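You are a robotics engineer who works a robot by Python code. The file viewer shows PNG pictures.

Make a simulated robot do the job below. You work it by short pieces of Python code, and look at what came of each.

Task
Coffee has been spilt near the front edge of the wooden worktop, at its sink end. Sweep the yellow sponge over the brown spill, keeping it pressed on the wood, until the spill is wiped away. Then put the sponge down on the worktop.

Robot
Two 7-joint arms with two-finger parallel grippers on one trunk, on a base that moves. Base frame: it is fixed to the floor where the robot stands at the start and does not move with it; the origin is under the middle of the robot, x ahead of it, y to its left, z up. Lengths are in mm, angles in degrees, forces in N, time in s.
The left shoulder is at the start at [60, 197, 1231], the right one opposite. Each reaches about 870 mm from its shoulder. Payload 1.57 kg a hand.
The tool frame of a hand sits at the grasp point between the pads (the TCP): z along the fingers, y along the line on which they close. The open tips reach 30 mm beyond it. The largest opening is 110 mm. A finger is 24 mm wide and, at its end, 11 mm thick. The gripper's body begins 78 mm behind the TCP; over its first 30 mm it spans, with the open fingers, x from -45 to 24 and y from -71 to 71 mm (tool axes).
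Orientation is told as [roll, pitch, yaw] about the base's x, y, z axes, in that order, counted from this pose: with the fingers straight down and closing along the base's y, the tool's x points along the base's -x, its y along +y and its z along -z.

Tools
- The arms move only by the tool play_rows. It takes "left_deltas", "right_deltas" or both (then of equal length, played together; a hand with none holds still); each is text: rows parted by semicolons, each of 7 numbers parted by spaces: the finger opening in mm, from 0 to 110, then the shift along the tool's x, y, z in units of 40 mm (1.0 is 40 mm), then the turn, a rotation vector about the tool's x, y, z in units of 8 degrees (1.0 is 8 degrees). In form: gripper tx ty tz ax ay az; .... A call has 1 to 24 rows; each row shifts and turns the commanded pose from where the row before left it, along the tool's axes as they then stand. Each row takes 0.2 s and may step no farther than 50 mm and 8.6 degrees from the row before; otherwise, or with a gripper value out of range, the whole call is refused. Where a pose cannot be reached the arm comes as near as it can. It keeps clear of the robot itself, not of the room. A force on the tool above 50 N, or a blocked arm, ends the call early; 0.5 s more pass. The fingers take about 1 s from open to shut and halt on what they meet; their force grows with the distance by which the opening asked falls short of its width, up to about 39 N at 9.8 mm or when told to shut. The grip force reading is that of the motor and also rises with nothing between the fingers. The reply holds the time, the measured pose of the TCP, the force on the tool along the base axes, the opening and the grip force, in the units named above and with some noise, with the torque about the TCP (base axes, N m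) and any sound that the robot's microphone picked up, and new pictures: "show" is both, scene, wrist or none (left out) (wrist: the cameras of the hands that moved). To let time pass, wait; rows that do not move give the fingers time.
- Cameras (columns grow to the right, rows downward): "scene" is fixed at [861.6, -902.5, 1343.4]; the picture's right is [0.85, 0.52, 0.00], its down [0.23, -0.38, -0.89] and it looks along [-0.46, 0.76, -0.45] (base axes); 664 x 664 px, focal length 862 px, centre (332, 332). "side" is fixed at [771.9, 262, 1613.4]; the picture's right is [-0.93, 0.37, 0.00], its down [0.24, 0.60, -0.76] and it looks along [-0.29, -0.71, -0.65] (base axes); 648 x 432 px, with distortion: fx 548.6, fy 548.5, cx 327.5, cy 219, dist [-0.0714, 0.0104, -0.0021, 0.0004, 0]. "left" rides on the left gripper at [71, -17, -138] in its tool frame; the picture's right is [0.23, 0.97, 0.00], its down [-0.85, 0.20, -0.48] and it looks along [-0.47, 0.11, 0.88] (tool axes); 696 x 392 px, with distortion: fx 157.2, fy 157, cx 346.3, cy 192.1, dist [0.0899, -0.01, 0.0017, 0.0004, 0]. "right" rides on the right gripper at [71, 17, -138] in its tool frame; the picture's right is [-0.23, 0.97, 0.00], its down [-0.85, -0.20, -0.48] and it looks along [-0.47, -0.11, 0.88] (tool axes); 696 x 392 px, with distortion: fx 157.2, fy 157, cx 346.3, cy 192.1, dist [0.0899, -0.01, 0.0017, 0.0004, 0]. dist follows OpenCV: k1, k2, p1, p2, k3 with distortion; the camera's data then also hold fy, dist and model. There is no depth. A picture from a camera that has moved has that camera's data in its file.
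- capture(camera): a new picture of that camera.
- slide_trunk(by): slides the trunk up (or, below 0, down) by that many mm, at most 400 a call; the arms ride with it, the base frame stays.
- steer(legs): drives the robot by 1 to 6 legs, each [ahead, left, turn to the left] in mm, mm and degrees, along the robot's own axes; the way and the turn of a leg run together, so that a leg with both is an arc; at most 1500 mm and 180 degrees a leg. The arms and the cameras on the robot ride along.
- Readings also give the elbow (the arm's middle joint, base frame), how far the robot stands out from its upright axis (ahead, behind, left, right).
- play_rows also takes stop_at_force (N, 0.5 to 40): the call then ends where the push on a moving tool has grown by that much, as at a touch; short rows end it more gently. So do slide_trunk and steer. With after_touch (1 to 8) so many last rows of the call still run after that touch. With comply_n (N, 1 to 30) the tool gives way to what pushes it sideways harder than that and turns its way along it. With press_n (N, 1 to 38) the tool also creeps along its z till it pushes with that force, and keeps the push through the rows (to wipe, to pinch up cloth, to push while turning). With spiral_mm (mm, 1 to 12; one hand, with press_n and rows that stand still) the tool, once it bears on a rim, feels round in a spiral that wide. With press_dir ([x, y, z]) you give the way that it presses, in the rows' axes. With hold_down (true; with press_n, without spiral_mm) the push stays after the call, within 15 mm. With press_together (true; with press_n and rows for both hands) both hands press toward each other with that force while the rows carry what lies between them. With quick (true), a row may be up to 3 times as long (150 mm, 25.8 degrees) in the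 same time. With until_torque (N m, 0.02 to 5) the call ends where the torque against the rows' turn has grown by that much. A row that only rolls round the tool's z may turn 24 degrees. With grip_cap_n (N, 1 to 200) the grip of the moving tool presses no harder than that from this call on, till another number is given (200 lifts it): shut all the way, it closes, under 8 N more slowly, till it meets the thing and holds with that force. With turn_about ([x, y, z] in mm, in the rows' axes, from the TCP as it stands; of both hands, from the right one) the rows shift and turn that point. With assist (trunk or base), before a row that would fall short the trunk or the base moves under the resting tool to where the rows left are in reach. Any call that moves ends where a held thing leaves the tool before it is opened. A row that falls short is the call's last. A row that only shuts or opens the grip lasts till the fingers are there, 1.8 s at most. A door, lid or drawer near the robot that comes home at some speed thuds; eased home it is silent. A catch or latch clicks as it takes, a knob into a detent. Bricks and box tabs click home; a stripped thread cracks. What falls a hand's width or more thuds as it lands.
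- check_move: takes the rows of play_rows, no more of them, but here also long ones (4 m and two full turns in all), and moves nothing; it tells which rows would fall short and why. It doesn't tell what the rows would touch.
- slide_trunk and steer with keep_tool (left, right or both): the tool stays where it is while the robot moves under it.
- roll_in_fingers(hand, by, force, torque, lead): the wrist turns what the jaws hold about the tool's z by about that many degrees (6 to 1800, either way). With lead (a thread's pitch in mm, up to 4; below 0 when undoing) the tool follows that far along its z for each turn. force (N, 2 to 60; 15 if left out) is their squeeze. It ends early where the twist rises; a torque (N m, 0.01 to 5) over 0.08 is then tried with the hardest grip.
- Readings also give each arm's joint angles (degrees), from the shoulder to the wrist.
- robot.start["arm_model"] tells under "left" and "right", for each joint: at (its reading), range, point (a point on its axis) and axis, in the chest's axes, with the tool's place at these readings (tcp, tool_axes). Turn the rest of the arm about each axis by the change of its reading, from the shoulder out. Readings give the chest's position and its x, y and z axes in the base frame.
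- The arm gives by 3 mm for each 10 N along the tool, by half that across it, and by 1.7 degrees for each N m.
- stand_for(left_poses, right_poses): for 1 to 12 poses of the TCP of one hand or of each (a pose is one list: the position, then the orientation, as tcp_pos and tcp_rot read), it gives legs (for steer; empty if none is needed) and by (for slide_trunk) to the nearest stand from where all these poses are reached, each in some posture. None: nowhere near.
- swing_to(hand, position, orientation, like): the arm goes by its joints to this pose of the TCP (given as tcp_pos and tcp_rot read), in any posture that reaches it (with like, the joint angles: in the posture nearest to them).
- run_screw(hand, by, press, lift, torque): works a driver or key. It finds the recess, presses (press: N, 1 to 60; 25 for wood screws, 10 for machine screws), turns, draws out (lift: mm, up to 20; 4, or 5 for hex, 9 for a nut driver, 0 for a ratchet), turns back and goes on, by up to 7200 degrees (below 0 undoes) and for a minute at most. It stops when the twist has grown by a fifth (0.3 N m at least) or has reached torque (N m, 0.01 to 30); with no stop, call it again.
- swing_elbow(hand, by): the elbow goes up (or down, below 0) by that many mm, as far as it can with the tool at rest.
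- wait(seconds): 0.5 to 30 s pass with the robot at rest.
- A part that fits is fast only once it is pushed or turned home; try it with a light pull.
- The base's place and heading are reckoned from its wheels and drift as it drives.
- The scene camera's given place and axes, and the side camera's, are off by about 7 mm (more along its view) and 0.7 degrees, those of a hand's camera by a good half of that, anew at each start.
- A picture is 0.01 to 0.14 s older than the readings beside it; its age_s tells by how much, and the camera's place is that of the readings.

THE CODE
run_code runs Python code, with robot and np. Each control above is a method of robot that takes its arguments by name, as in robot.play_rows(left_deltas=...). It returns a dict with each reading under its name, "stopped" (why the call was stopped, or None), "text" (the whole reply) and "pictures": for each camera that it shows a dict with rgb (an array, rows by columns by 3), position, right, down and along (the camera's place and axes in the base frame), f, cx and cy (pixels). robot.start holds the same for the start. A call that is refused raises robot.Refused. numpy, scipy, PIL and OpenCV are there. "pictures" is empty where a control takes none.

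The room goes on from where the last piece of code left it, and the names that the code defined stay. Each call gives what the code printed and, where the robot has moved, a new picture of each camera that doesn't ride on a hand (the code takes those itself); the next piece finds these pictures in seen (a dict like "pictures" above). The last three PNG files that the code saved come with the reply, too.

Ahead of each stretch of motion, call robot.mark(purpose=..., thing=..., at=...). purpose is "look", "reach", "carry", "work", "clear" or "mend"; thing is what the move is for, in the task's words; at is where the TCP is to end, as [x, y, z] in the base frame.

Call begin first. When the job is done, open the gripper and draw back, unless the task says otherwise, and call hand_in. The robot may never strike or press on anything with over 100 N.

Request:
begin()

```text
The code runs in /workdir/runs/start0.
clock: 0.0
left_tcp_pos: [448.7, -43.1, 1116.5]
left_tcp_rot: [0.0, 0.1, 0.2]
left_wrist_force: [-0.1, -0.2, 0.1]
left_ft_torque: [-0.02, 0.04, 0.0]
left_finger_gap: 110.0
left_grip_force: 0.1
left_joint angles: [-28.9, 26.8, 3.6, 94.6, -1.9, 58.6, 33.1]
left_elbow: [209.4, 111.0, 1494.1]
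right_tcp_pos: [294.2, -402.5, 1159.8]
right_tcp_rot: [0.2, 0.1, 0.0]
right_wrist_force: [-0.2, -0.4, -1.1]
right_ft_torque: [-0.02, -0.04, 0.02]
right_finger_gap: 110.0
right_grip_force: 0.1
right_joint angles: [10.6, -1.5, -30.3, 123.9, -0.9, 57.3, -40.4]
right_elbow: [77.5, -220.3, 1542.0]
trunk travel left (down, up): [-726.0, 264.0]
robot x, y, heading: [2.9, 0.7, 0.1]
stands out: [502.0, 290.0, 287.0, 473.0]
chest position: [1.3, -2.0, 1230.0]
chest axes: [[1.0, 0.0, -0.0016], [0.0, 1.0, 0.0014], [0.0016, -0.0014, 1.0]]
at 0 s; pictures: scene, side
```

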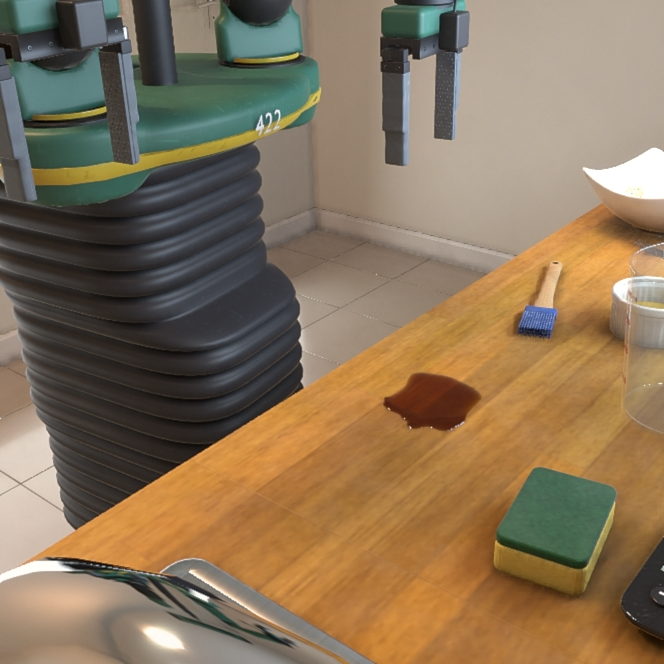

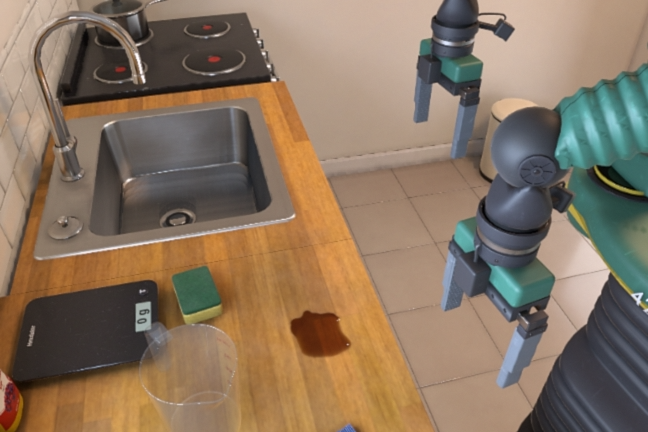

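```python
import numpy as np, cv2
from PIL import Image
print(robot.start.keys())
for k,v in robot.start['pictures'].items():
    print(k,{a:b for a,b in v.items() if a!='rgb'})
print(robot.start['arm_model'])
P={}
for c in ['scene','side','left','right']:
    r=robot.capture(camera=c)
    P[c]=r['pictures'][c]
    print(c,{a:b for a,b in P[c].items() if a!='rgb'})
def crop(p,box,s,name):
    im=Image.fromarray(p['rgb']).crop(box)
    im=im.resize((im.width*s,im.height*s),Image.BICUBIC); im.save(name)
crop(P['scene'],(364,350,664,610),4,'a.png')
crop(P['side'],(150,240,380,380),5,'b.png')
Image.fromarray(np.vstack([P['left']['rgb'],P['right']['rgb']])).save('c.png')
```

```text
dict_keys(['stopped', 'text', 'clock', 'left_tcp_pos', 'left_tcp_rot', 'left_wrist_force', 'left_ft_torque', 'left_finger_gap', 'left_grip_force', 'left_joint angles', 'left_elbow', 'right_tcp_pos', 'right_tcp_rot', 'right_wrist_force', 'right_ft_torque', 'right_finger_gap', 'right_grip_force', 'right_joint angles', 'right_elbow', 'trunk travel left (down, up)', 'robot x, y, heading', 'stands out', 'chest position', 'chest axes', 'pictures', 'arm_model'])
scene {'position': array([ 861.6, -902.5, 1343.4]), 'right': array([0.8542, 0.5199, 0.    ]), 'down': array([ 0.2338, -0.3841, -0.8932]), 'along': array([-0.4644,  0.763 , -0.4496]), 'f': 862.4, 'cx': 332.0, 'cy': 332.0, 'age_s': 0.111}
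right {'position': array([ 224.2, -385.8, 1297.5]), 'right': array([2.294e-01, 9.733e-01, 3.000e-04]), 'down': array([ 0.8552, -0.2017,  0.4775]), 'along': array([ 0.4648, -0.1094, -0.8786]), 'f': 157.2, 'cx': 346.3, 'cy': 192.1, 'fy': 157.0, 'dist': array([ 0.0899, -0.01  ,  0.0017,  0.0004,  0.    ]), 'model': 'radial', 'age_s': 0.047}
left {'position': array([ 377.8,  -58.7, 1255.4]), 'right': array([-0.2262,  0.974 ,  0.002 ]), 'down': array([0.8558, 0.1977, 0.478 ]), 'along': array([ 0.4652,  0.1099, -0.8783]), 'f': 157.2, 'cx': 346.3, 'cy': 192.1, 'fy': 157.0, 'dist': array([ 0.0899, -0.01  ,  0.0017,  0.0004,  0.    ]), 'model': 'radial', 'age_s': 0.05}
side {'position': array([ 771.9,  262. , 1613.4]), 'right': array([-0.9275,  0.3739,  0.    ]), 'down': array([ 0.2416,  0.5992, -0.7633]), 'along': array([-0.2854, -0.7079, -0.6461]), 'f': 548.6, 'cx': 327.5, 'cy': 219.0, 'fy': 548.5, 'dist': array([-0.0714,  0.0104, -0.0021,  0.0004,  0.    ]), 'model': 'radial', 'age_s': 0.074}
{'left': {'at': [-28.9, 26.81, 3.62, 94.61, -1.91, 58.59, 33.13], 'range': [[-129.0, 129.0], [-18.0, 155.0], [-147.0, 147.0], [2.0, 147.0], [-164.0, 164.0], [-115.0, 115.0], [-172.0, 172.0]], 'point': [[58.2, 198.8, -99.2], [58.1, 198.9, 0.8], [94.7, 178.7, 84.0], [206.9, 114.3, 262.4], [293.8, 59.0, 241.4], [444.4, -39.3, 132.2], [444.6, -39.5, 62.2]], 'axis': [[-0.0016, 0.0014, 1.0], [0.4833, 0.8754, -0.0005], [-0.3935, 0.2168, -0.8934], [0.5317, 0.8464, -0.0288], [-0.7159, 0.4674, 0.5187], [0.5465, 0.8375, -0.0003], [-0.0022, 0.0019, 1.0]], 'slides': [False, False, False, False, False, False, False], 'tcp': [445.0, -39.8, -110.8], 'tool_axes': [[-1.0, 0.0, -0.0022], [0.0, 1.0, -0.0019], [0.0022, -0.0019, -1.0]]}, 'right': {'at': [10.56, -1.46, -30.32, 123.93, -0.87, 57.29, -40.39], 'range':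 [[-129.0, 129.0], [-18.0, 155.0], [-147.0, 147.0], [2.0, 147.0], [-164.0, 164.0], [-115.0, 115.0], [-172.0, 172.0]], 'point': [[58.2, -195.6, -98.7], [58.1, -195.5, 1.3], [55.6, -194.9, 94.5], [76.6, -216.8, 312.7], [154.4, -283.7, 289.3], [289.4, -398.6, 176.1], [289.6, -398.7, 106.1]], 'axis': [[0.0016, -0.0014, -1.0], [0.1832, 0.9831, -0.0011], [-0.0265, 0.0061, 0.9996], [0.6543, 0.7562, 0.0128], [0.6419, -0.5463, -0.5381], [0.6482, 0.7615, 0.0001], [0.0022, -0.0018, -1.0]], 'slides': [False, False, False, False, False, False, False], 'tcp': [289.9, -399.0, -66.9], 'tool_axes': [[-1.0, 0.0001, -0.0022], [0.0001, 1.0, -0.0018], [0.0022, -0.0018, -1.0]]}}
scene {'position': array([ 861.6, -902.5, 1343.4]), 'right': array([0.8542, 0.5199, 0.    ]), 'down': array([ 0.2338, -0.3841, -0.8932]), 'along': array([-0.4644,  0.763 , -0.4496]), 'f': 862.4, 'cx': 332.0, 'cy': 332.0, 'age_s': 0.111}
side {'position': array([ 771.9,  262. , 1613.4]), 'right': array([-0.9275,  0.3739,  0.    ]), 'down': array([ 0.2416,  0.5992, -0.7633]), 'along': array([-0.2854, -0.7079, -0.6461]), 'f': 548.6, 'cx': 327.5, 'cy': 219.0, 'fy': 548.5, 'dist': array([-0.0714,  0.0104, -0.0021,  0.0004,  0.    ]), 'model': 'radial', 'age_s': 0.074}
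left {'position': array([ 377.8,  -58.7, 1255.4]), 'right': array([-0.2262,  0.974 ,  0.002 ]), 'down': array([0.8558, 0.1977, 0.478 ]), 'along': array([ 0.4652,  0.1099, -0.8783]), 'f': 157.2, 'cx': 346.3, 'cy': 192.1, 'fy': 157.0, 'dist': array([ 0.0899, -0.01  ,  0.0017,  0.0004,  0.    ]), 'model': 'radial', 'age_s': 0.05}
right {'position': array([ 224.2, -385.8, 1297.5]), 'right': array([2.294e-01, 9.733e-01, 3.000e-04]), 'down': array([ 0.8552, -0.2017,  0.4775]), 'along': array([ 0.4648, -0.1094, -0.8786]), 'f': 157.2, 'cx': 346.3, 'cy': 192.1, 'fy': 157.0, 'dist': array([ 0.0899, -0.01  ,  0.0017,  0.0004,  0.    ]), 'model': 'radial', 'age_s': 0.047}
at 0 s; pictures: a.png, b.png, c.png
```

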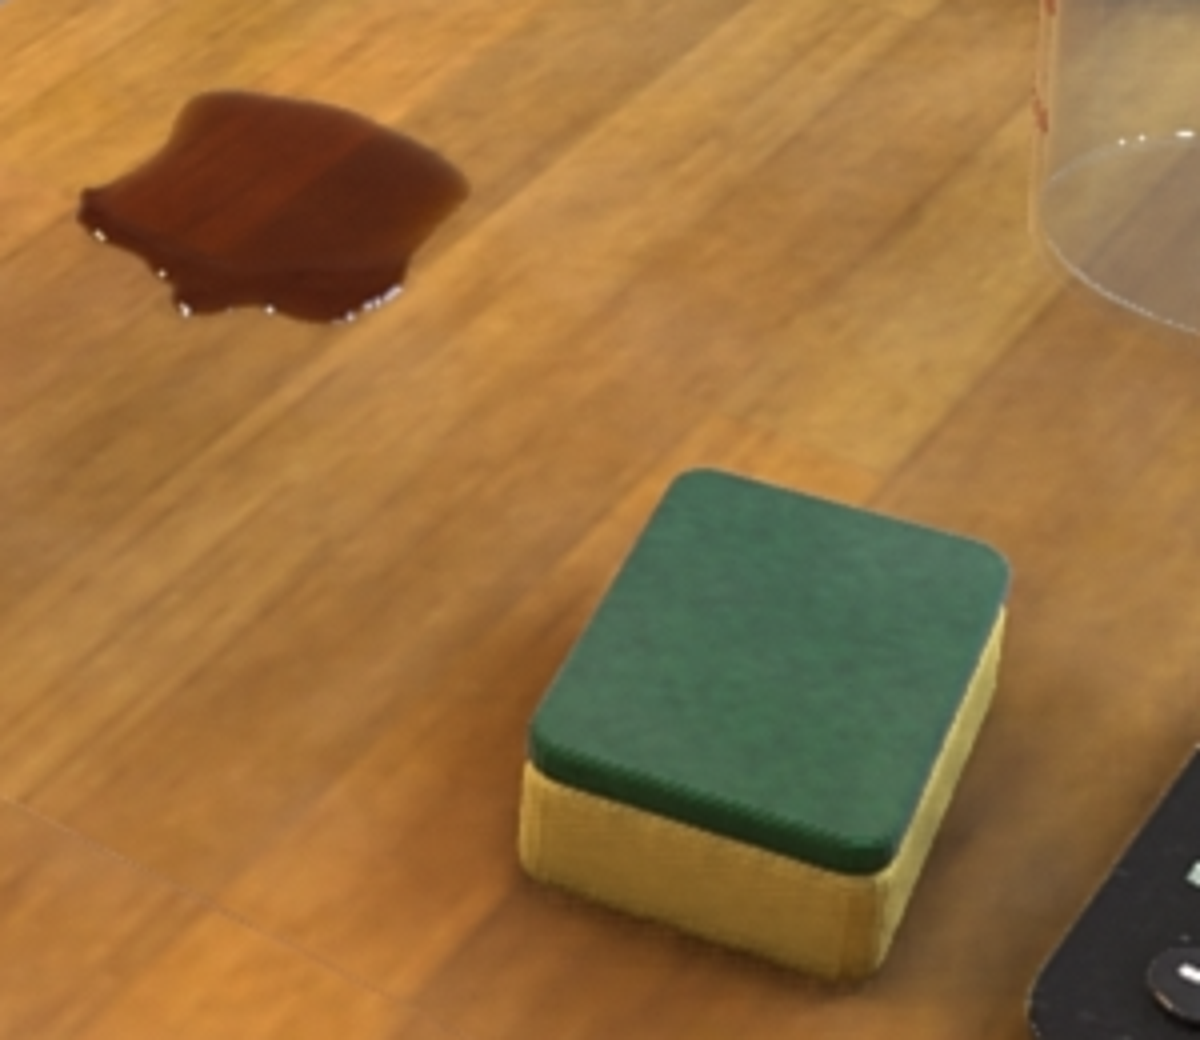

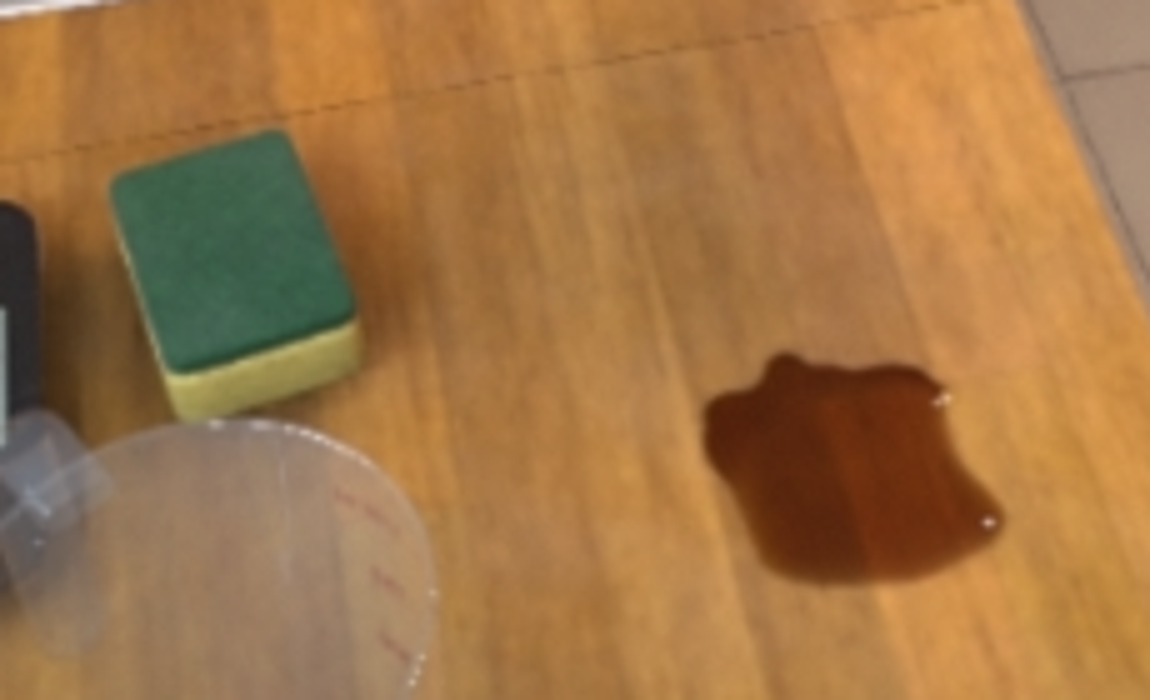

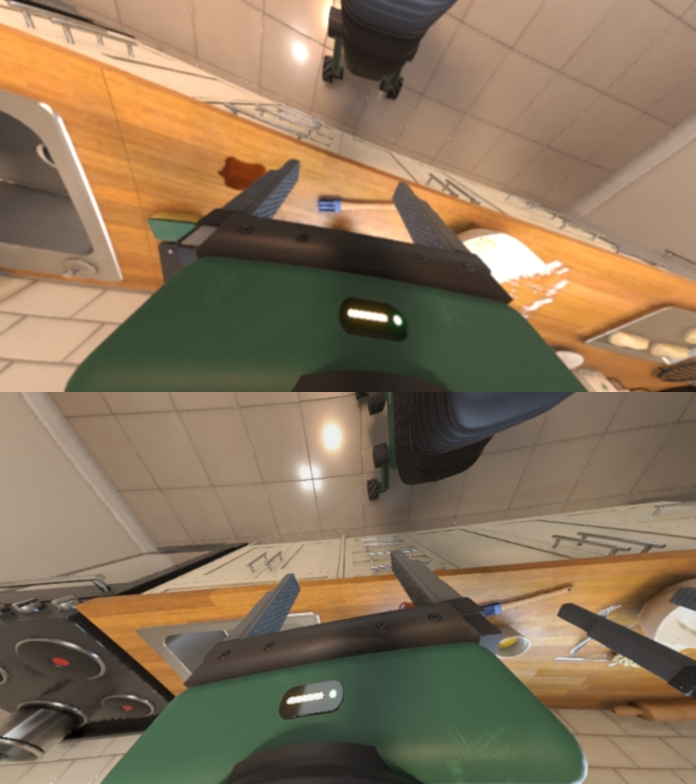

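```python
def ray(p,u,v):
    K=np.array([[p['f'],0,p['cx']],[0,p.get('fy',p['f']),p['cy']],[0,0,1]])
    d=np.array(p.get('dist',np.zeros(5)),float)
    x,y=cv2.undistortPointsIter(np.array([[[u,v]]],float),K,d,None,None,(3,100,1e-9))[0,0] if hasattr(cv2,'undistortPointsIter') else cv2.undistortPoints(np.array([[[u,v]]],float),K,d)[0,0]
    r=x*p['right']+y*p['down']+p['along']
    return np.array(p['position'],float),r/np.linalg.norm(r)
def tri(*obs):
    A=np.zeros((3,3));b=np.zeros(3);R=[]
    for p,u,v in obs:
        o,d=ray(p,u,v);M=np.eye(3)-np.outer(d,d);A+=M;b+=M@o;R.append((o,M))
    X=np.linalg.solve(A,b)
    return X.round(1),[round(float(np.linalg.norm(M@(X-o))),1) for o,M in R]
def onz(p,u,v,z):
    o,d=ray(p,u,v);return (o+d*(z-o[2])/d[2]).round(1)
def proj(p,X):
    X=np.atleast_2d(np.array(X,float))-p['position']
    C=np.stack([X@p['right'],X@p['down'],X@p['along']],1)
    K=np.array([[p['f'],0,p['cx']],[0,p.get('fy',p['f']),p['cy']],[0,0,1]])
    return cv2.projectPoints(C,np.zeros(3),np.zeros(3),K,np.array(p.get('dist',np.zeros(5)),float))[0][:,0]
S=lambda u,v:(P['scene'],364+u/4,350+v/4)
D=lambda u,v:(P['side'],150+u/5,240+v/5)
pairs={'top lowx lowy':((523,738),(283,122)),'top lowx highy':((685,460),(358,305)),'top hx hy':((1020,555),(170,362)),'top hx ly':((885,855),(105,178)),
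'spill nub':((186,316),(786,353)),'spill corner':((205,93),(1002,525)),'spill c2':((82,210),(932,378)),'spill c3':((360,316),(708,405))}
for k,(a,b) in pairs.items(): print(k,tri(S(*a),D(*b)))
print('left finger tips',tri((P['scene'],397,165),(P['side'],451,309)),tri((P['scene'],445,139),(P['side'],507,386)))
crop(P['scene'],(350,0,510,180),5,'a.png')
crop(P['side'],(400,50,580,400),3,'b.png')
crop(P['left'],(100,100,420,300),4,'c.png')
for c in ['scene','side']:
    print(c,proj(P[c],[[448.7,-43.1-60.5,1086.5],[448.7,-43.1+60.5,1086.5],[294.2,-402.5-60.5,1129.8],[294.2,-402.5+60.5,1129.8]]))
```

```text
top lowx lowy (array([ 713.5, -436.6,  944.8]), [1.9, 1.9])
top lowx highy (array([ 709.7, -343.9,  946.1]), [1.6, 1.6])
top hx hy (array([ 772.5, -341.3,  946.9]), [0.0, 0.0])
top hx ly (array([ 776.1, -432.5,  944.4]), [1.7, 1.7])
spill nub (array([ 580.2, -301.4,  912.2]), [1.0, 1.0])
spill corner (array([ 541. , -210.2,  913.8]), [2.4, 2.4])
spill c2 (array([ 539. , -273.7,  912.4]), [1.5, 1.5])
spill c3 (array([ 614.3, -286.2,  916.3]), [0.9, 0.9])
left finger tips (array([ 456.6,  -97.8, 1087.2]), [4.3, 4.3]) (array([ 457.7,   23. , 1088.8]), [5.2, 5.2])
scene [[390.93066087 168.3924941 ]
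 [439.29984371 143.64237563]
 [ 14.06150829 194.63310569]
 [120.26725944 159.82748767]]
side [[456.11578569 301.72192384]
 [513.33292507 377.07341968]
 [425.21849103 116.28886454]
 [462.86422949 151.51090259]]
at 0 s; pictures: a.png, b.png, c.png
```

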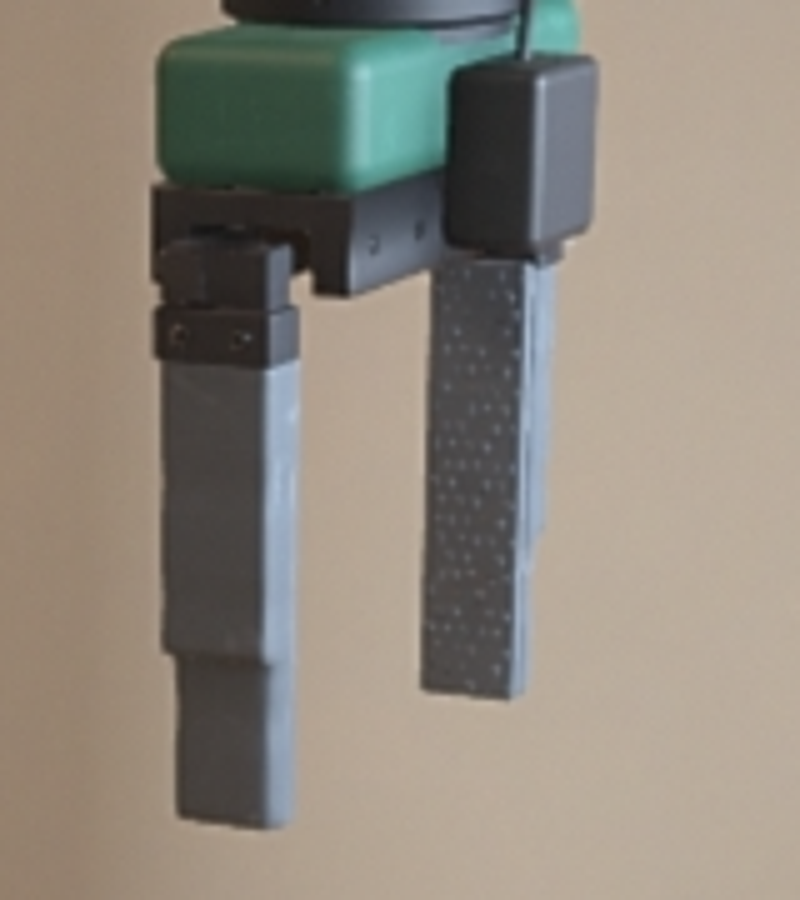

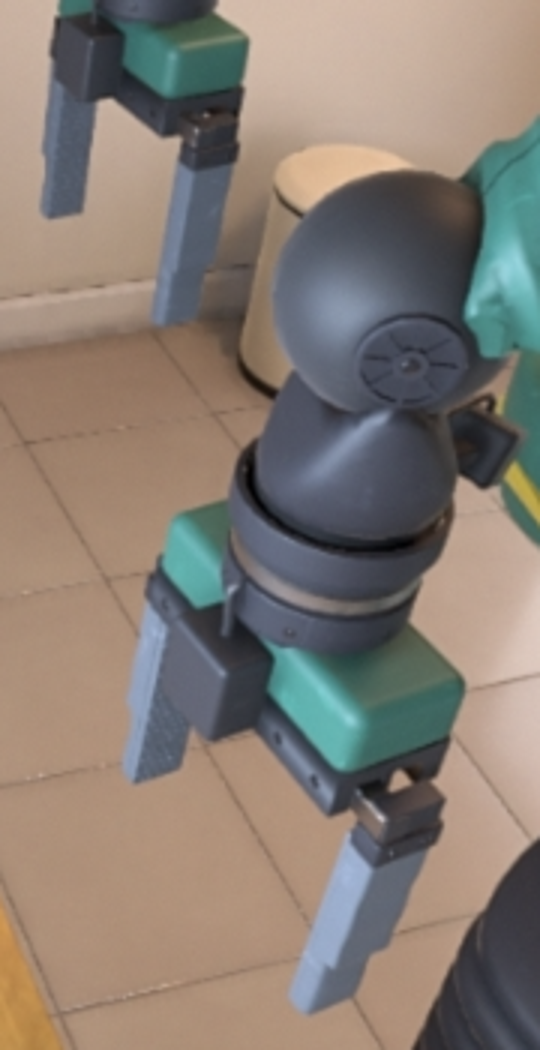

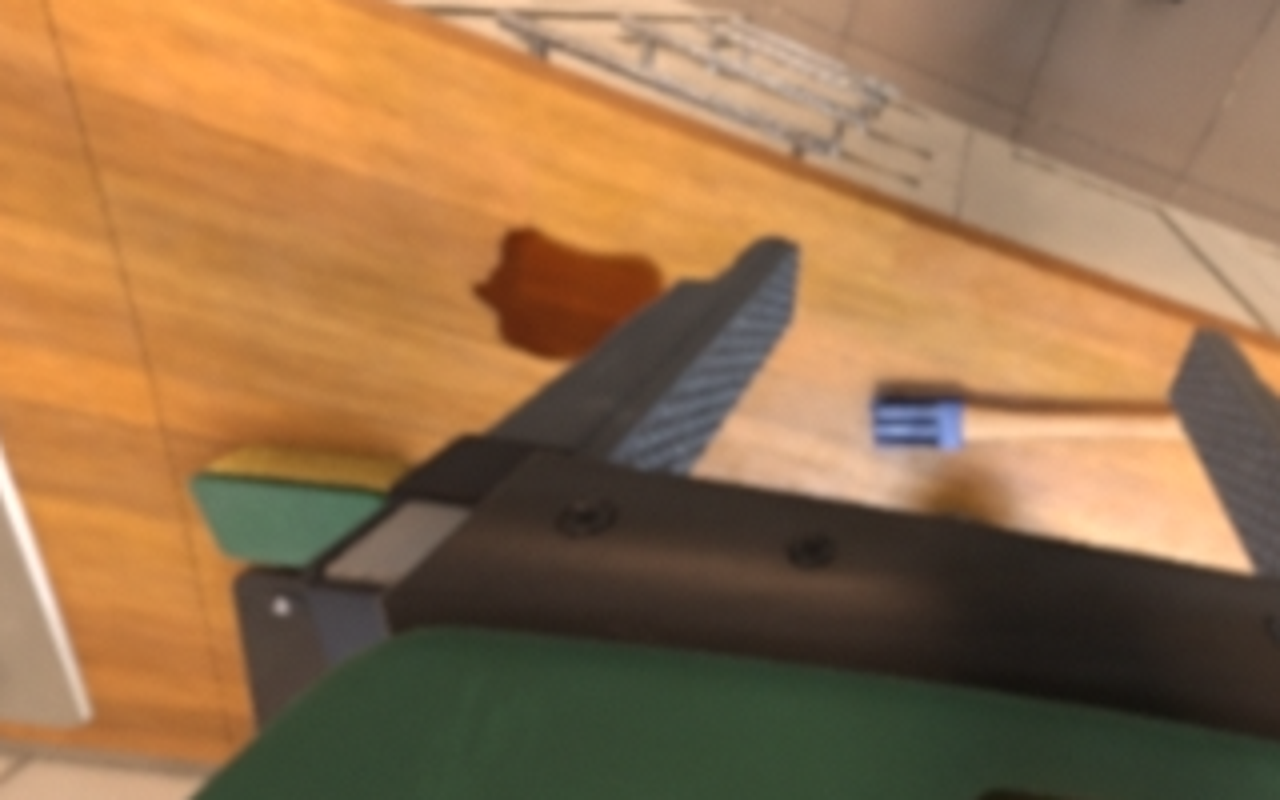

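```python
crop(P['scene'],(0,80,160,220),6,'a.png')
crop(P['side'],(0,250,280,432),4,'b.png')
crop(P['scene'],(484,220,664,664),3,'c.png')
```

```text
at 0 s; pictures: a.png, b.png, c.png
```

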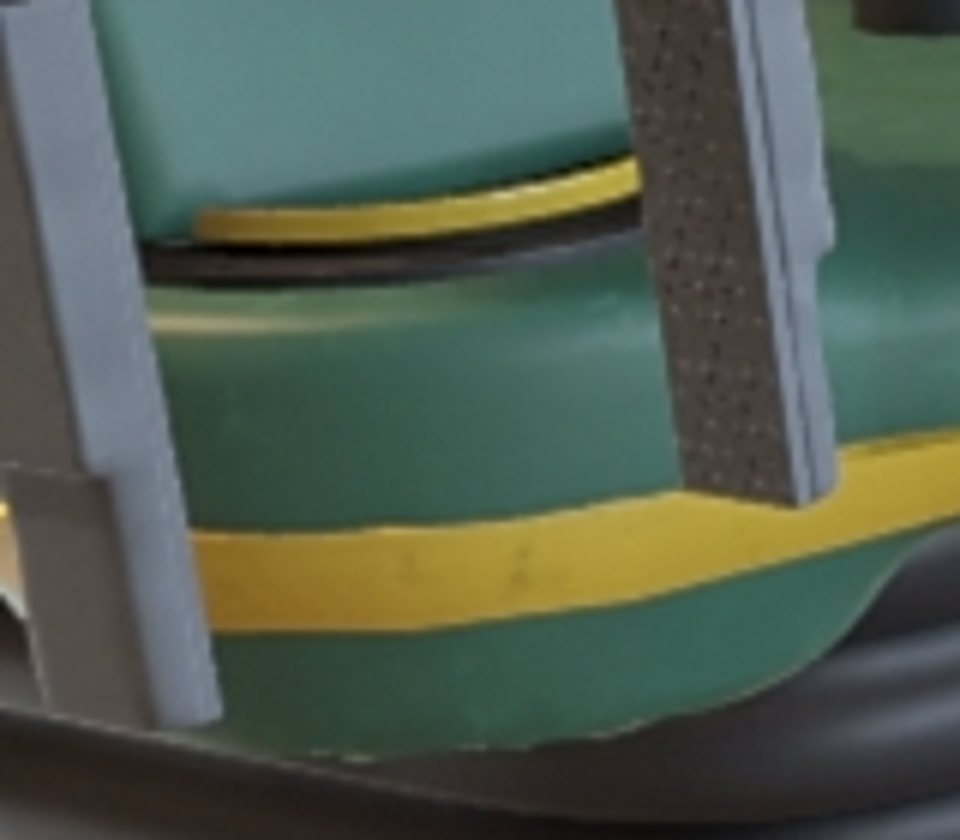

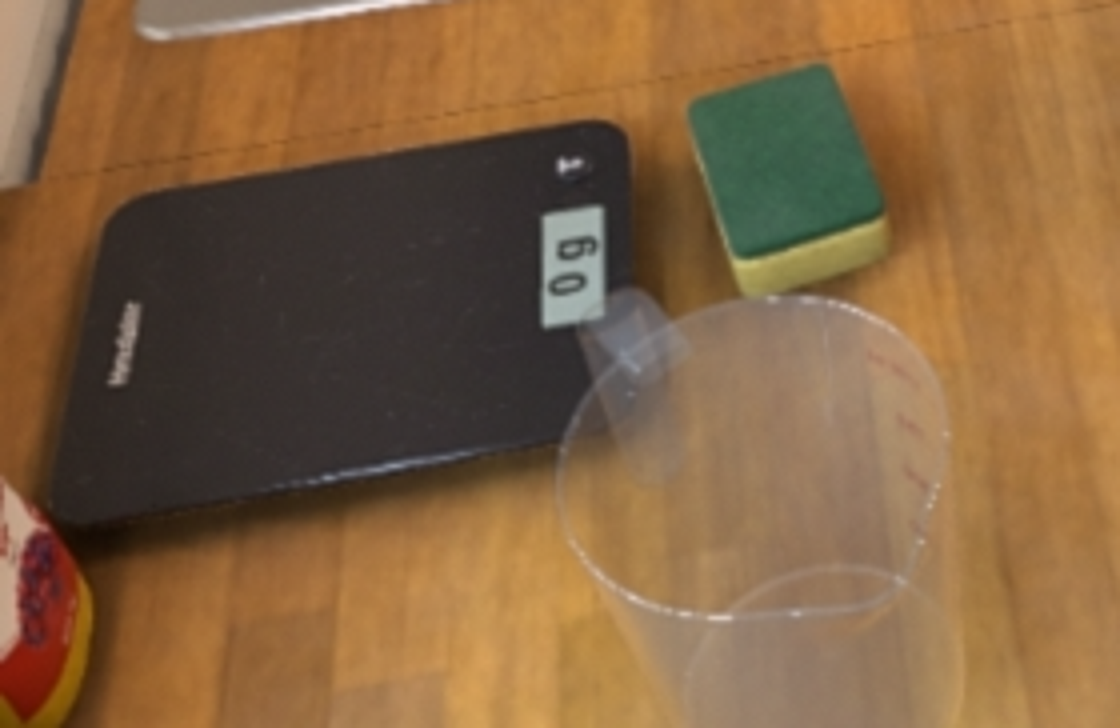

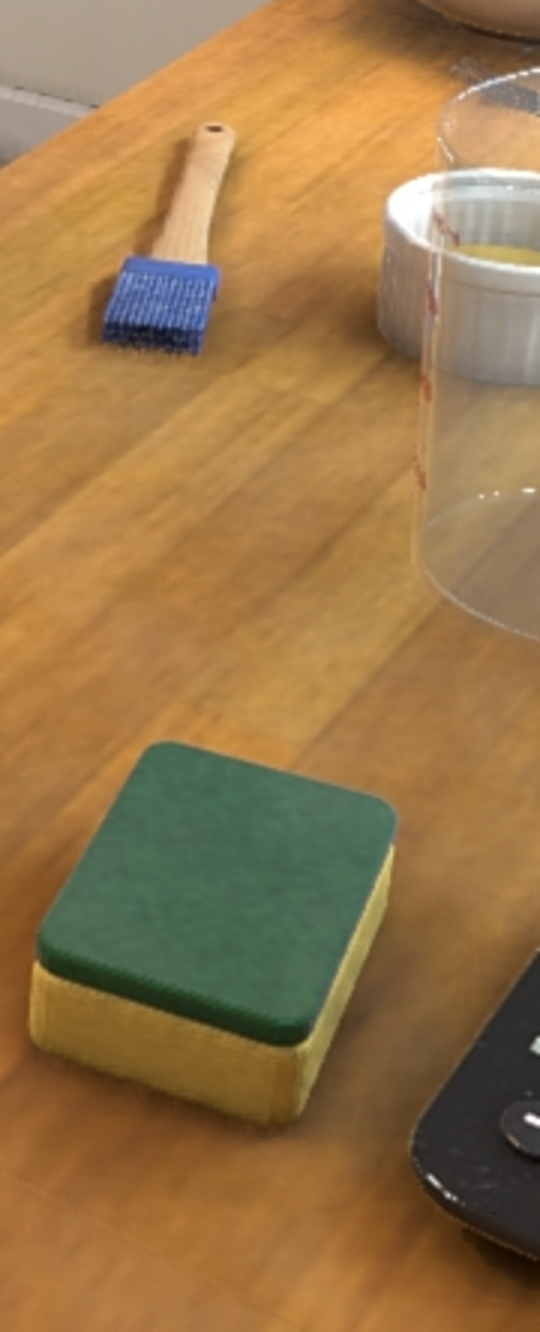

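```python
from scipy.optimize import least_squares
from scipy.spatial.transform import Rotation as Rot
def adj(p,x):
    q=dict(p);R=Rot.from_rotvec(np.radians(x[3:6])).as_matrix()
    q['position']=p['position']+x[:3]
    for k in ['right','down','along']: q[k]=R@p[k]
    return q
known=np.array([[448.7,-43.1-60.5,1086.5],[448.7,-43.1+60.5,1086.5],[294.2,-402.5-60.5,1129.8],[294.2,-402.5+60.5,1129.8]])
ks=np.array([[397.1,164.0],[444.8,138.2],[134/6,80+715/6],[760/6,80+491/6]])
kd=np.array([[451,306.8],[507.5,382],[420.7,121],[458.2,156.3]])
pl=list(pairs.values())
def res(x):
    a=adj(P['scene'],x[:6]);b=adj(P['side'],x[6:12]);r=[]
    r+=list(((proj(a,known)-ks)/0.8).ravel())+list(((proj(b,known)-kd)/0.6).ravel())
    zs=[]
    for s,d in pl:
        s=S(*s)[1:];d=D(*d)[1:]
        o1,d1=ray(a,*s);o2,d2=ray(b,*d)
        n=np.cross(d1,d2);n/=np.linalg.norm(n)
        r.append((o1-o2)@n/1.5)
    r+=list(x[:3]/5)+list(x[3:6]/0.5)+list(x[6:9]/5)+list(x[9:12]/0.5)
    return np.array(r)
sol=least_squares(res,np.zeros(12),diff_step=None,x_scale=1.0,jac='3-point')
print(sol.x.round(2),sol.fun.round(1))
CX={'scene':sol.x[:6],'side':sol.x[6:]}
A=adj(P['scene'],CX['scene']);B=adj(P['side'],CX['side'])
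for k,(a,b) in pairs.items(): print(k,tri((A,*S(*a)[1:]),(B,*D(*b)[1:])))
def topdown(p,z,x0=430,x1=900,y0=-520,y1=-60,s=2,grid=True):
    xs=np.arange(x1,x0,-1/s);ys=np.arange(y1,y0,-1/s)
    X,Y=np.meshgrid(xs,ys,indexing='ij')
    uv=proj(p,np.stack([X.ravel(),Y.ravel(),np.full(X.size,z)],1)).reshape(*X.shape,2).astype(np.float32)-0.5
    im=cv2.remap(p['rgb'],uv[...,0],uv[...,1],cv2.INTER_CUBIC).copy()
    if grid:
        for x in range(int(np.ceil(x0/50)*50),x1,50):
            r=int((x1-x)*s);cv2.line(im,(0,r),(im.shape[1],r),(255,255,255),1);cv2.putText(im,str(x),(2,r-2),0,0.45,(255,255,255),1)
        for y in range(int(np.ceil(y0/50)*50),y1,50):
            c=int((y1-y)*s);cv2.line(im,(c,0),(c,im.shape[0]),(255,255,255),1);cv2.putText(im,str(y),(c+2,12),0,0.45,(255,255,255),1)
    return im
```

```text
[-1.01 -0.21  2.31 -0.9   0.86  0.01 -2.51 -0.05  4.39 -0.12  0.27 -0.22] [-0.   0.5  0.3  0.2 -0.2 -0.3  0.2 -0.1 -0.  -0.3  0.3  0.   0.1 -0.1
 -0.2 -0.   1.   0.6 -0.8  1.1 -0.6  1.2 -0.1 -3.  -0.2 -0.   0.5 -1.8
  1.7  0.  -0.5 -0.   0.9 -0.2  0.5 -0.4]
top lowx lowy (array([ 705.8, -444.9,  943.8]), [0.7, 0.7])
top lowx highy (array([ 702.1, -352.4,  943.7]), [0.5, 0.5])
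top hx hy (array([ 765.1, -350.5,  943.9]), [0.6, 0.6])
top hx ly (array([ 768.6, -441.5,  943. ]), [0.8, 0.8])
spill nub (array([ 571.3, -308.6,  909.9]), [0.4, 0.4])
spill corner (array([ 531.7, -216.8,  910.5]), [0.9, 0.9])
spill c2 (array([ 529.7, -280.4,  910.1]), [0.1, 0.1])
spill c3 (array([ 605.6, -293.8,  913.5]), [2.2, 2.2])
at 0 s; pictures: none, as the robot has not moved
```

```python
Image.fromarray(topdown(A,910)).save('a.png')
Image.fromarray(topdown(B,910)).save('b.png')
Image.fromarray(np.hstack([topdown(A,943.5,650,850,-500,-300,3),topdown(B,943.5,650,850,-500,-300,3)])).save('c.png')
# scale button, jug rim
print('button',tri((A,484+536/3,220+1120/3),(B,572/4,250+162/4)))
for z in (925,930): print([onz(B,u/4,250+v/4,z) for u,v in [(630,145),(633,280),(590,120)]], onz(A,484+415/3,220+1150/3,z),onz(A,663,220+955/3,z))
for z in (1040,1050,1060): print(z,[onz(B,u/4,250+v/4,z) for u,v in [(560,470),(948,430),(800,295),(720,618),(630,288)]],onz(A,484+438/3,220+130/3,z))
```

```text
button (array([ 818.7, -433.3,  933.9]), [1.4, 1.4])
[array([ 795.8, -443. ,  925. ]), array([ 806.7, -367.1,  925. ]), array([ 809.9, -464.5,  925. ])] [ 795.7 -445.7  925. ] [ 804.  -367.1  925. ]
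[array([ 795.6, -437.9,  930. ]), array([ 806.4, -362.6,  930. ]), array([ 809.6, -459.2,  930. ])] [ 796.4 -451.2  930. ] [ 804.7 -373.4  930. ]
1040 [array([ 834.6, -194. , 1040. ]), array([ 717.1, -164.4, 1040. ]), array([ 749. , -235.6, 1040. ]), array([ 797.6, -124. , 1040. ]), array([ 802. , -259.6, 1040. ])] [ 709.  -146.1 1040. ]
1050 [array([ 833.4, -186.1, 1050. ]), array([ 718., -157., 1050.]), array([ 749.3, -227. , 1050. ]), array([ 797.1, -117.3, 1050. ]), array([ 801.4, -250.6, 1050. ])] [ 714.  -170.9 1050. ]
1060 [array([ 832.3, -178.2, 1060. ]), array([ 718.9, -149.6, 1060. ]), array([ 749.7, -218.4, 1060. ]), array([ 796.7, -110.6, 1060. ]), array([ 800.9, -241.5, 1060. ])] [ 718.9 -195.6 1060. ]
at 0 s; pictures: a.png, b.png, c.png
```

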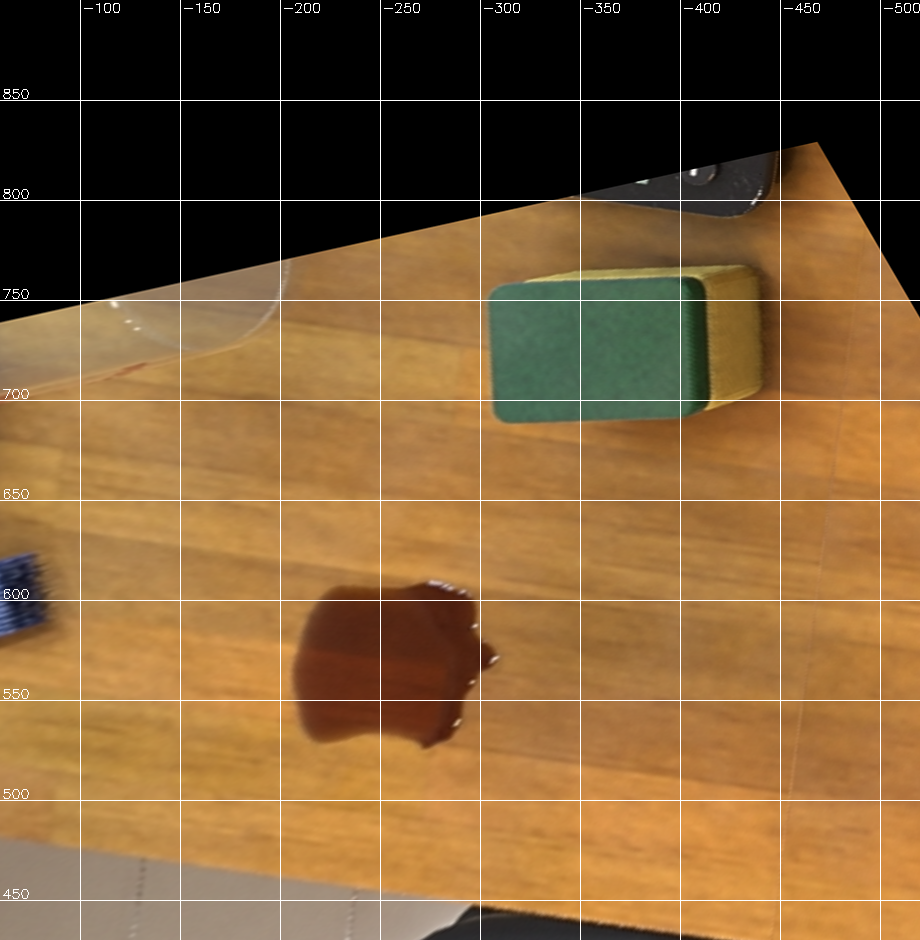

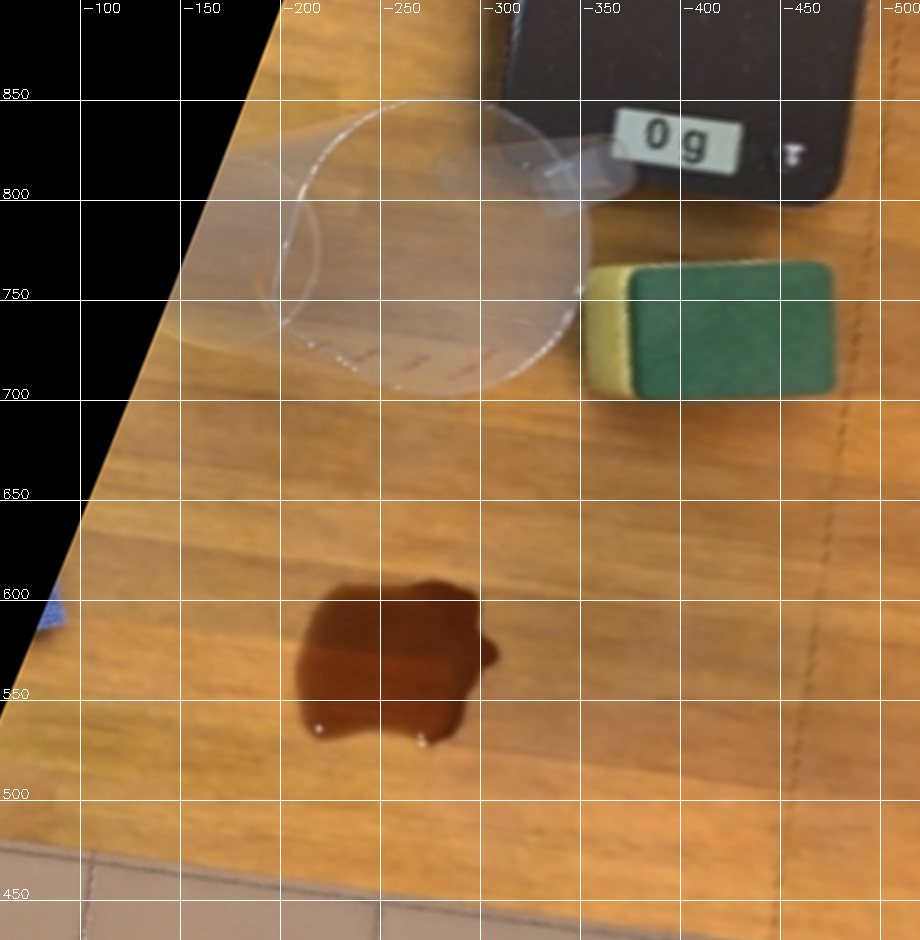

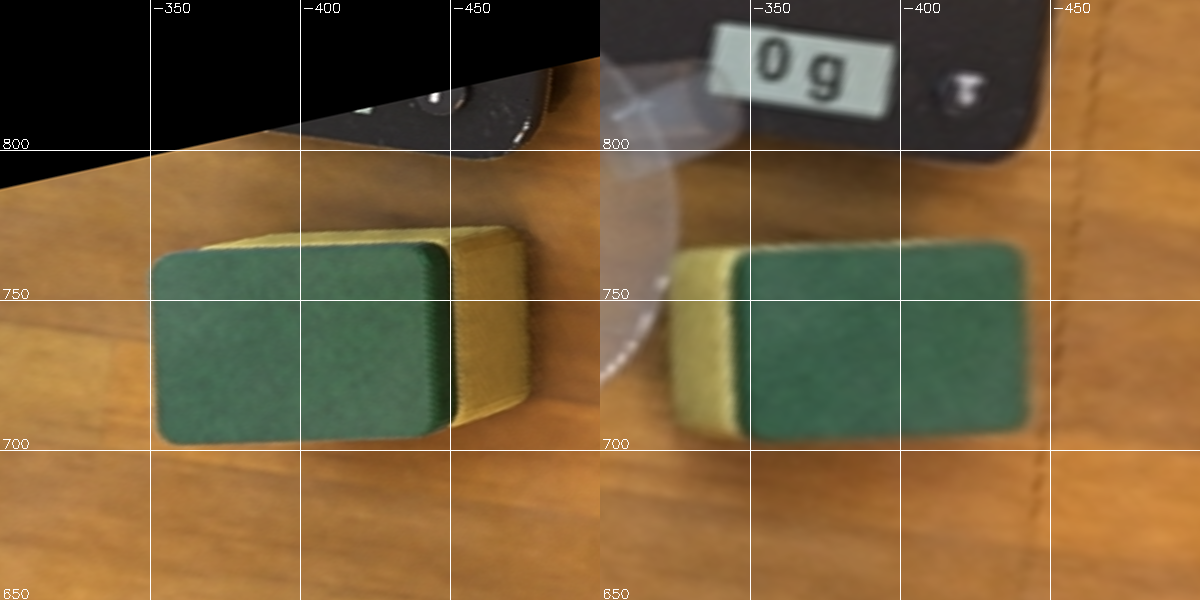

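```python
for yaw in (2.3,92.3,-87.7):
    poses=[[735.5,-396.5,z,0,0,yaw] for z in (950,1020)]+[[x,y,948,0,0,yaw] for x in (540,600) for y in (-370,-180)]
    r=robot.stand_for(right_poses=poses); print(yaw,r)
crop(P['left'],(280,0,480,130),5,'a.png')
crop(P['right'],(320,0,600,200),4,'b.png')
```

```text
2.3 {'stopped': None, 'text': 'legs: [[225.0, 0.0, 0.0]]\nby: 0.0', 'legs': [[225.0, 0.0, 0.0]], 'by': 0.0, 'pictures': {}}
92.3 {'stopped': None, 'text': 'legs: [[225.0, 0.0, 0.0]]\nby: 0.0', 'legs': [[225.0, 0.0, 0.0]], 'by': 0.0, 'pictures': {}}
-87.7 {'stopped': None, 'text': 'legs: [[225.0, 0.0, 0.0]]\nby: 0.0', 'legs': [[225.0, 0.0, 0.0]], 'by': 0.0, 'pictures': {}}
at 0 s; pictures: scene, side, a.png, b.png
```

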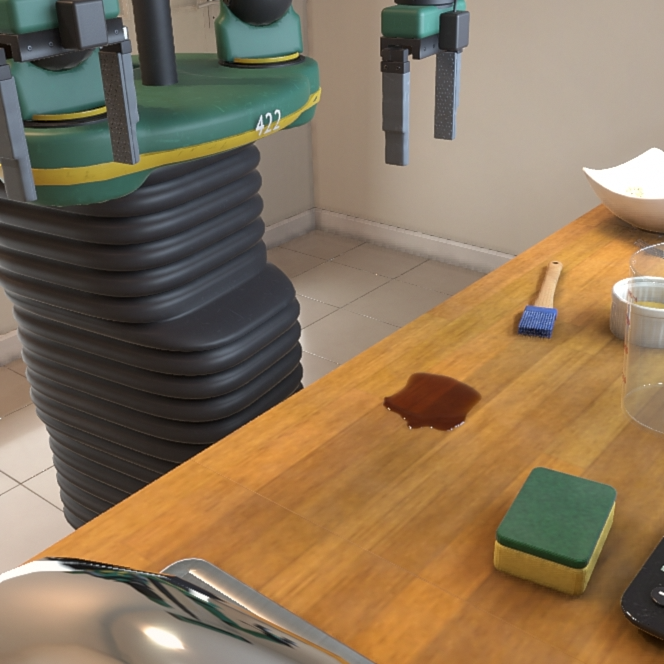

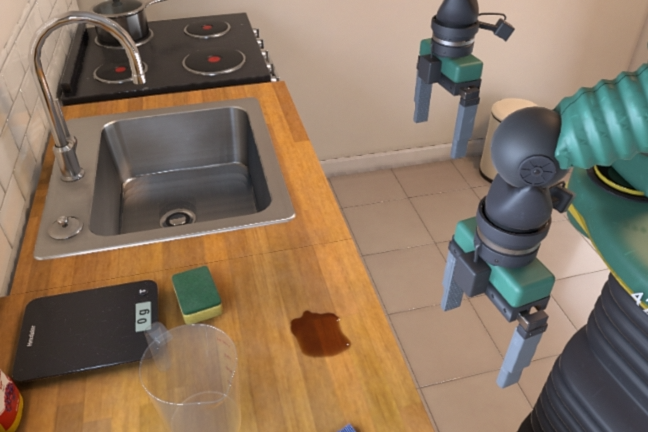

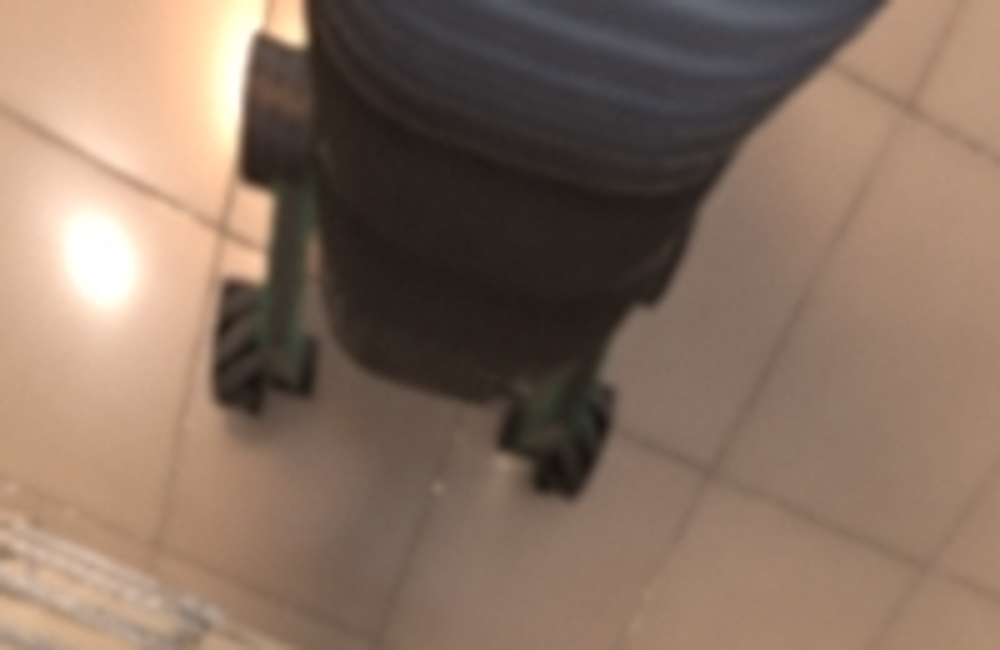

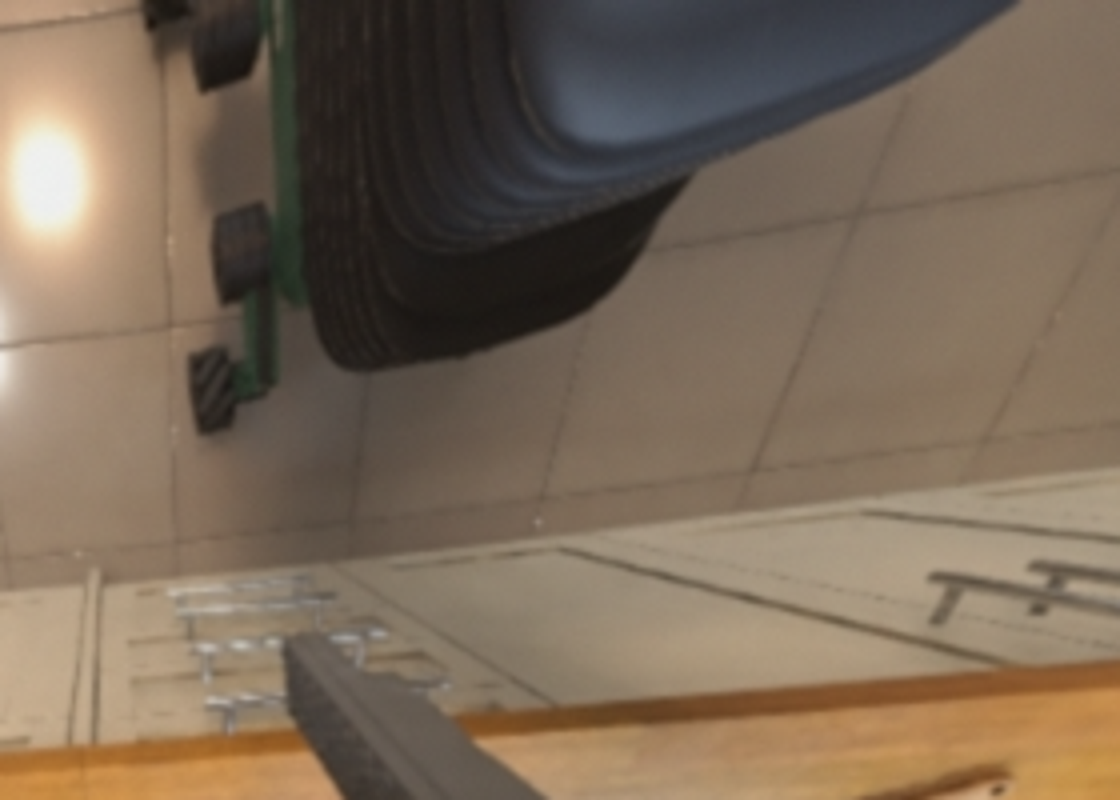

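```python
L=lambda u,v:(P['left'],280+u/5,v/5)
Rr=lambda u,v:(P['right'],320+u/4,v/4)
for z in (0,50,100): print('wheel',z,onz(*L(235,412),z),onz(*L(560,495),z),onz(*Rr(212,434),z))
for z in (200,300,400,500): print('skirt',z,onz(*L(360,368),z),onz(*L(480,402),z),onz(*Rr(365,372),z),onz(*Rr(590,310),z))
for z in (0,100): print('cab',z,onz(*Rr(100,585),z),onz(*Rr(560,535),z),onz(*Rr(1100,470),z))
print('edge',onz(*Rr(100,765),910),onz(*Rr(600,725),910),onz(*Rr(1100,682),910))
print('edge',onz(A,300,392,910),onz(A,100,517,910),onz(A,520,256,910))
print('handle',tri(Rr(930,576),(P['left'],100+500/4,100+17/4)))
print('ramekin',onz(A,484+378/3,220+320/3,910),'bowl',onz(A,640,230,910),onz(A,584,168,980))
```

```text
wheel 0 [ 289.  -203.8    0. ] [279.7 235.6   0. ] [ 290.7 -205.2    0. ]
wheel 50 [ 292.5 -198.1   50. ] [283.6 223.9  50. ] [ 288.2 -212.2   50. ]
wheel 100 [ 296.  -192.3  100. ] [287.5 212.2 100. ] [ 285.6 -219.2  100. ]
skirt 200 [237.2 -58.5 200. ] [236.1  73.7 200. ] [259.2 -11.5 200. ] [267.8 275.2 200. ]
skirt 300 [250.5 -58.5 300. ] [249.6  61.2 300. ] [256.  -45.6 300. ] [263.8 215.  300. ]
skirt 400 [263.8 -58.5 400. ] [263.   48.6 400. ] [252.8 -79.7 400. ] [259.8 154.7 400. ]
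skirt 500 [277.2 -58.6 500. ] [276.4  36.1 500. ] [ 249.6 -113.8  500. ] [255.9  94.5 500. ]
cab 0 [ 498.  -460.9    0. ] [619.4 397.5   0. ] [ 734.5 1203.7    0. ]
cab 100 [ 476.9 -455.1  100. ] [589.  337.1 100. ] [ 695.2 1081.2  100. ]
edge [ 425.7 -437.   910. ] [ 471.  -115.7  910. ] [504.4 138.5 910. ]
edge [ 448.5 -303.7  910. ] [ 415.4 -541.4  910. ] [511.9 132.6 910. ]
handle (array([ 368.4, -151.6, 1084.8]), [36.7, 36.7])
ramekin [671.9 -17.5 910. ] bowl [625.5 305.1 910. ] [529.5 332.2 980. ]
at 0 s; pictures: none, as the robot has not moved
```

```python
robot.mark(purpose="reach",thing="yellow sponge",at=[735.5,-396.5,950])
r=robot.steer(legs=[[125,0,6]])
print(r['text'])
def cap(c):
    p=robot.capture(camera=c)['pictures'][c]
    return adj(p,CX[c]) if c in CX else p
R0=np.diag([-1.,1,-1])
def Rm(rpy): return Rot.from_euler('xyz',rpy,degrees=True).as_matrix()@R0
def tips(r,h):
    p=np.array(r[h+'_tcp_pos']);R=Rm(r[h+'_tcp_rot']);g=r[h+'_finger_gap']/2
    return [np.array([p+R@np.array([x,s*(g+y),30]) for x,y in [(-12,0),(12,0),(12,11),(-12,11)]]) for s in (-1,1)]
def overlay(p,r,box,s,hands=('left','right')):
    im=np.array(Image.fromarray(p['rgb']).crop(box).resize(((box[2]-box[0])*s,(box[3]-box[1])*s),Image.BICUBIC))
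    for h in hands:
        for t in tips(r,h):
            uv=((proj(p,t)-box[:2])*s).round().astype(np.int32);cv2.polylines(im,[uv],True,(255,0,0),1)
    return im
a=cap('scene');b=cap('side')
Image.fromarray(overlay(a,r,(150,0,664,280),3)).save('a.png')
Image.fromarray(overlay(b,r,(250,50,520,432),3)).save('b.png')
```

```text
clock: 2.9
left_tcp_pos: [576.3, 11.5, 1117.1]
left_tcp_rot: [0.1, 0.2, 6.2]
left_wrist_force: [-0.3, -0.3, 0.4]
left_ft_torque: [0.01, 0.01, -0.02]
left_finger_gap: 110.0
left_grip_force: 0.2
left_joint angles: [-21.3, 27.4, 13.7, 94.5, -7.3, 59.0, 37.3]
left_elbow: [332.1, 155.8, 1494.4]
right_tcp_pos: [461.1, -362.5, 1160.0]
right_tcp_rot: [0.2, 0.0, 6.2]
right_wrist_force: [0.6, 0.0, 0.2]
right_ft_torque: [0.02, 0.03, 0.02]
right_finger_gap: 110.0
right_grip_force: 0.1
right_joint angles: [10.6, -1.3, -30.4, 123.8, -0.8, 57.4, -40.5]
right_elbow: [230.0, -202.0, 1541.6]
trunk travel left (down, up): [-726.0, 264.0]
robot x, y, heading: [126.6, 7.1, 6.1]
stands out: [502.0, 328.0, 291.0, 474.0]
chest position: [127.6, 4.9, 1230.3]
chest axes: [[0.9942, 0.1074, -0.0009], [-0.1074, 0.9942, 0.0013], [0.0011, -0.0012, 1.0]]
at 3 s; pictures: scene, side, a.png, b.png
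```

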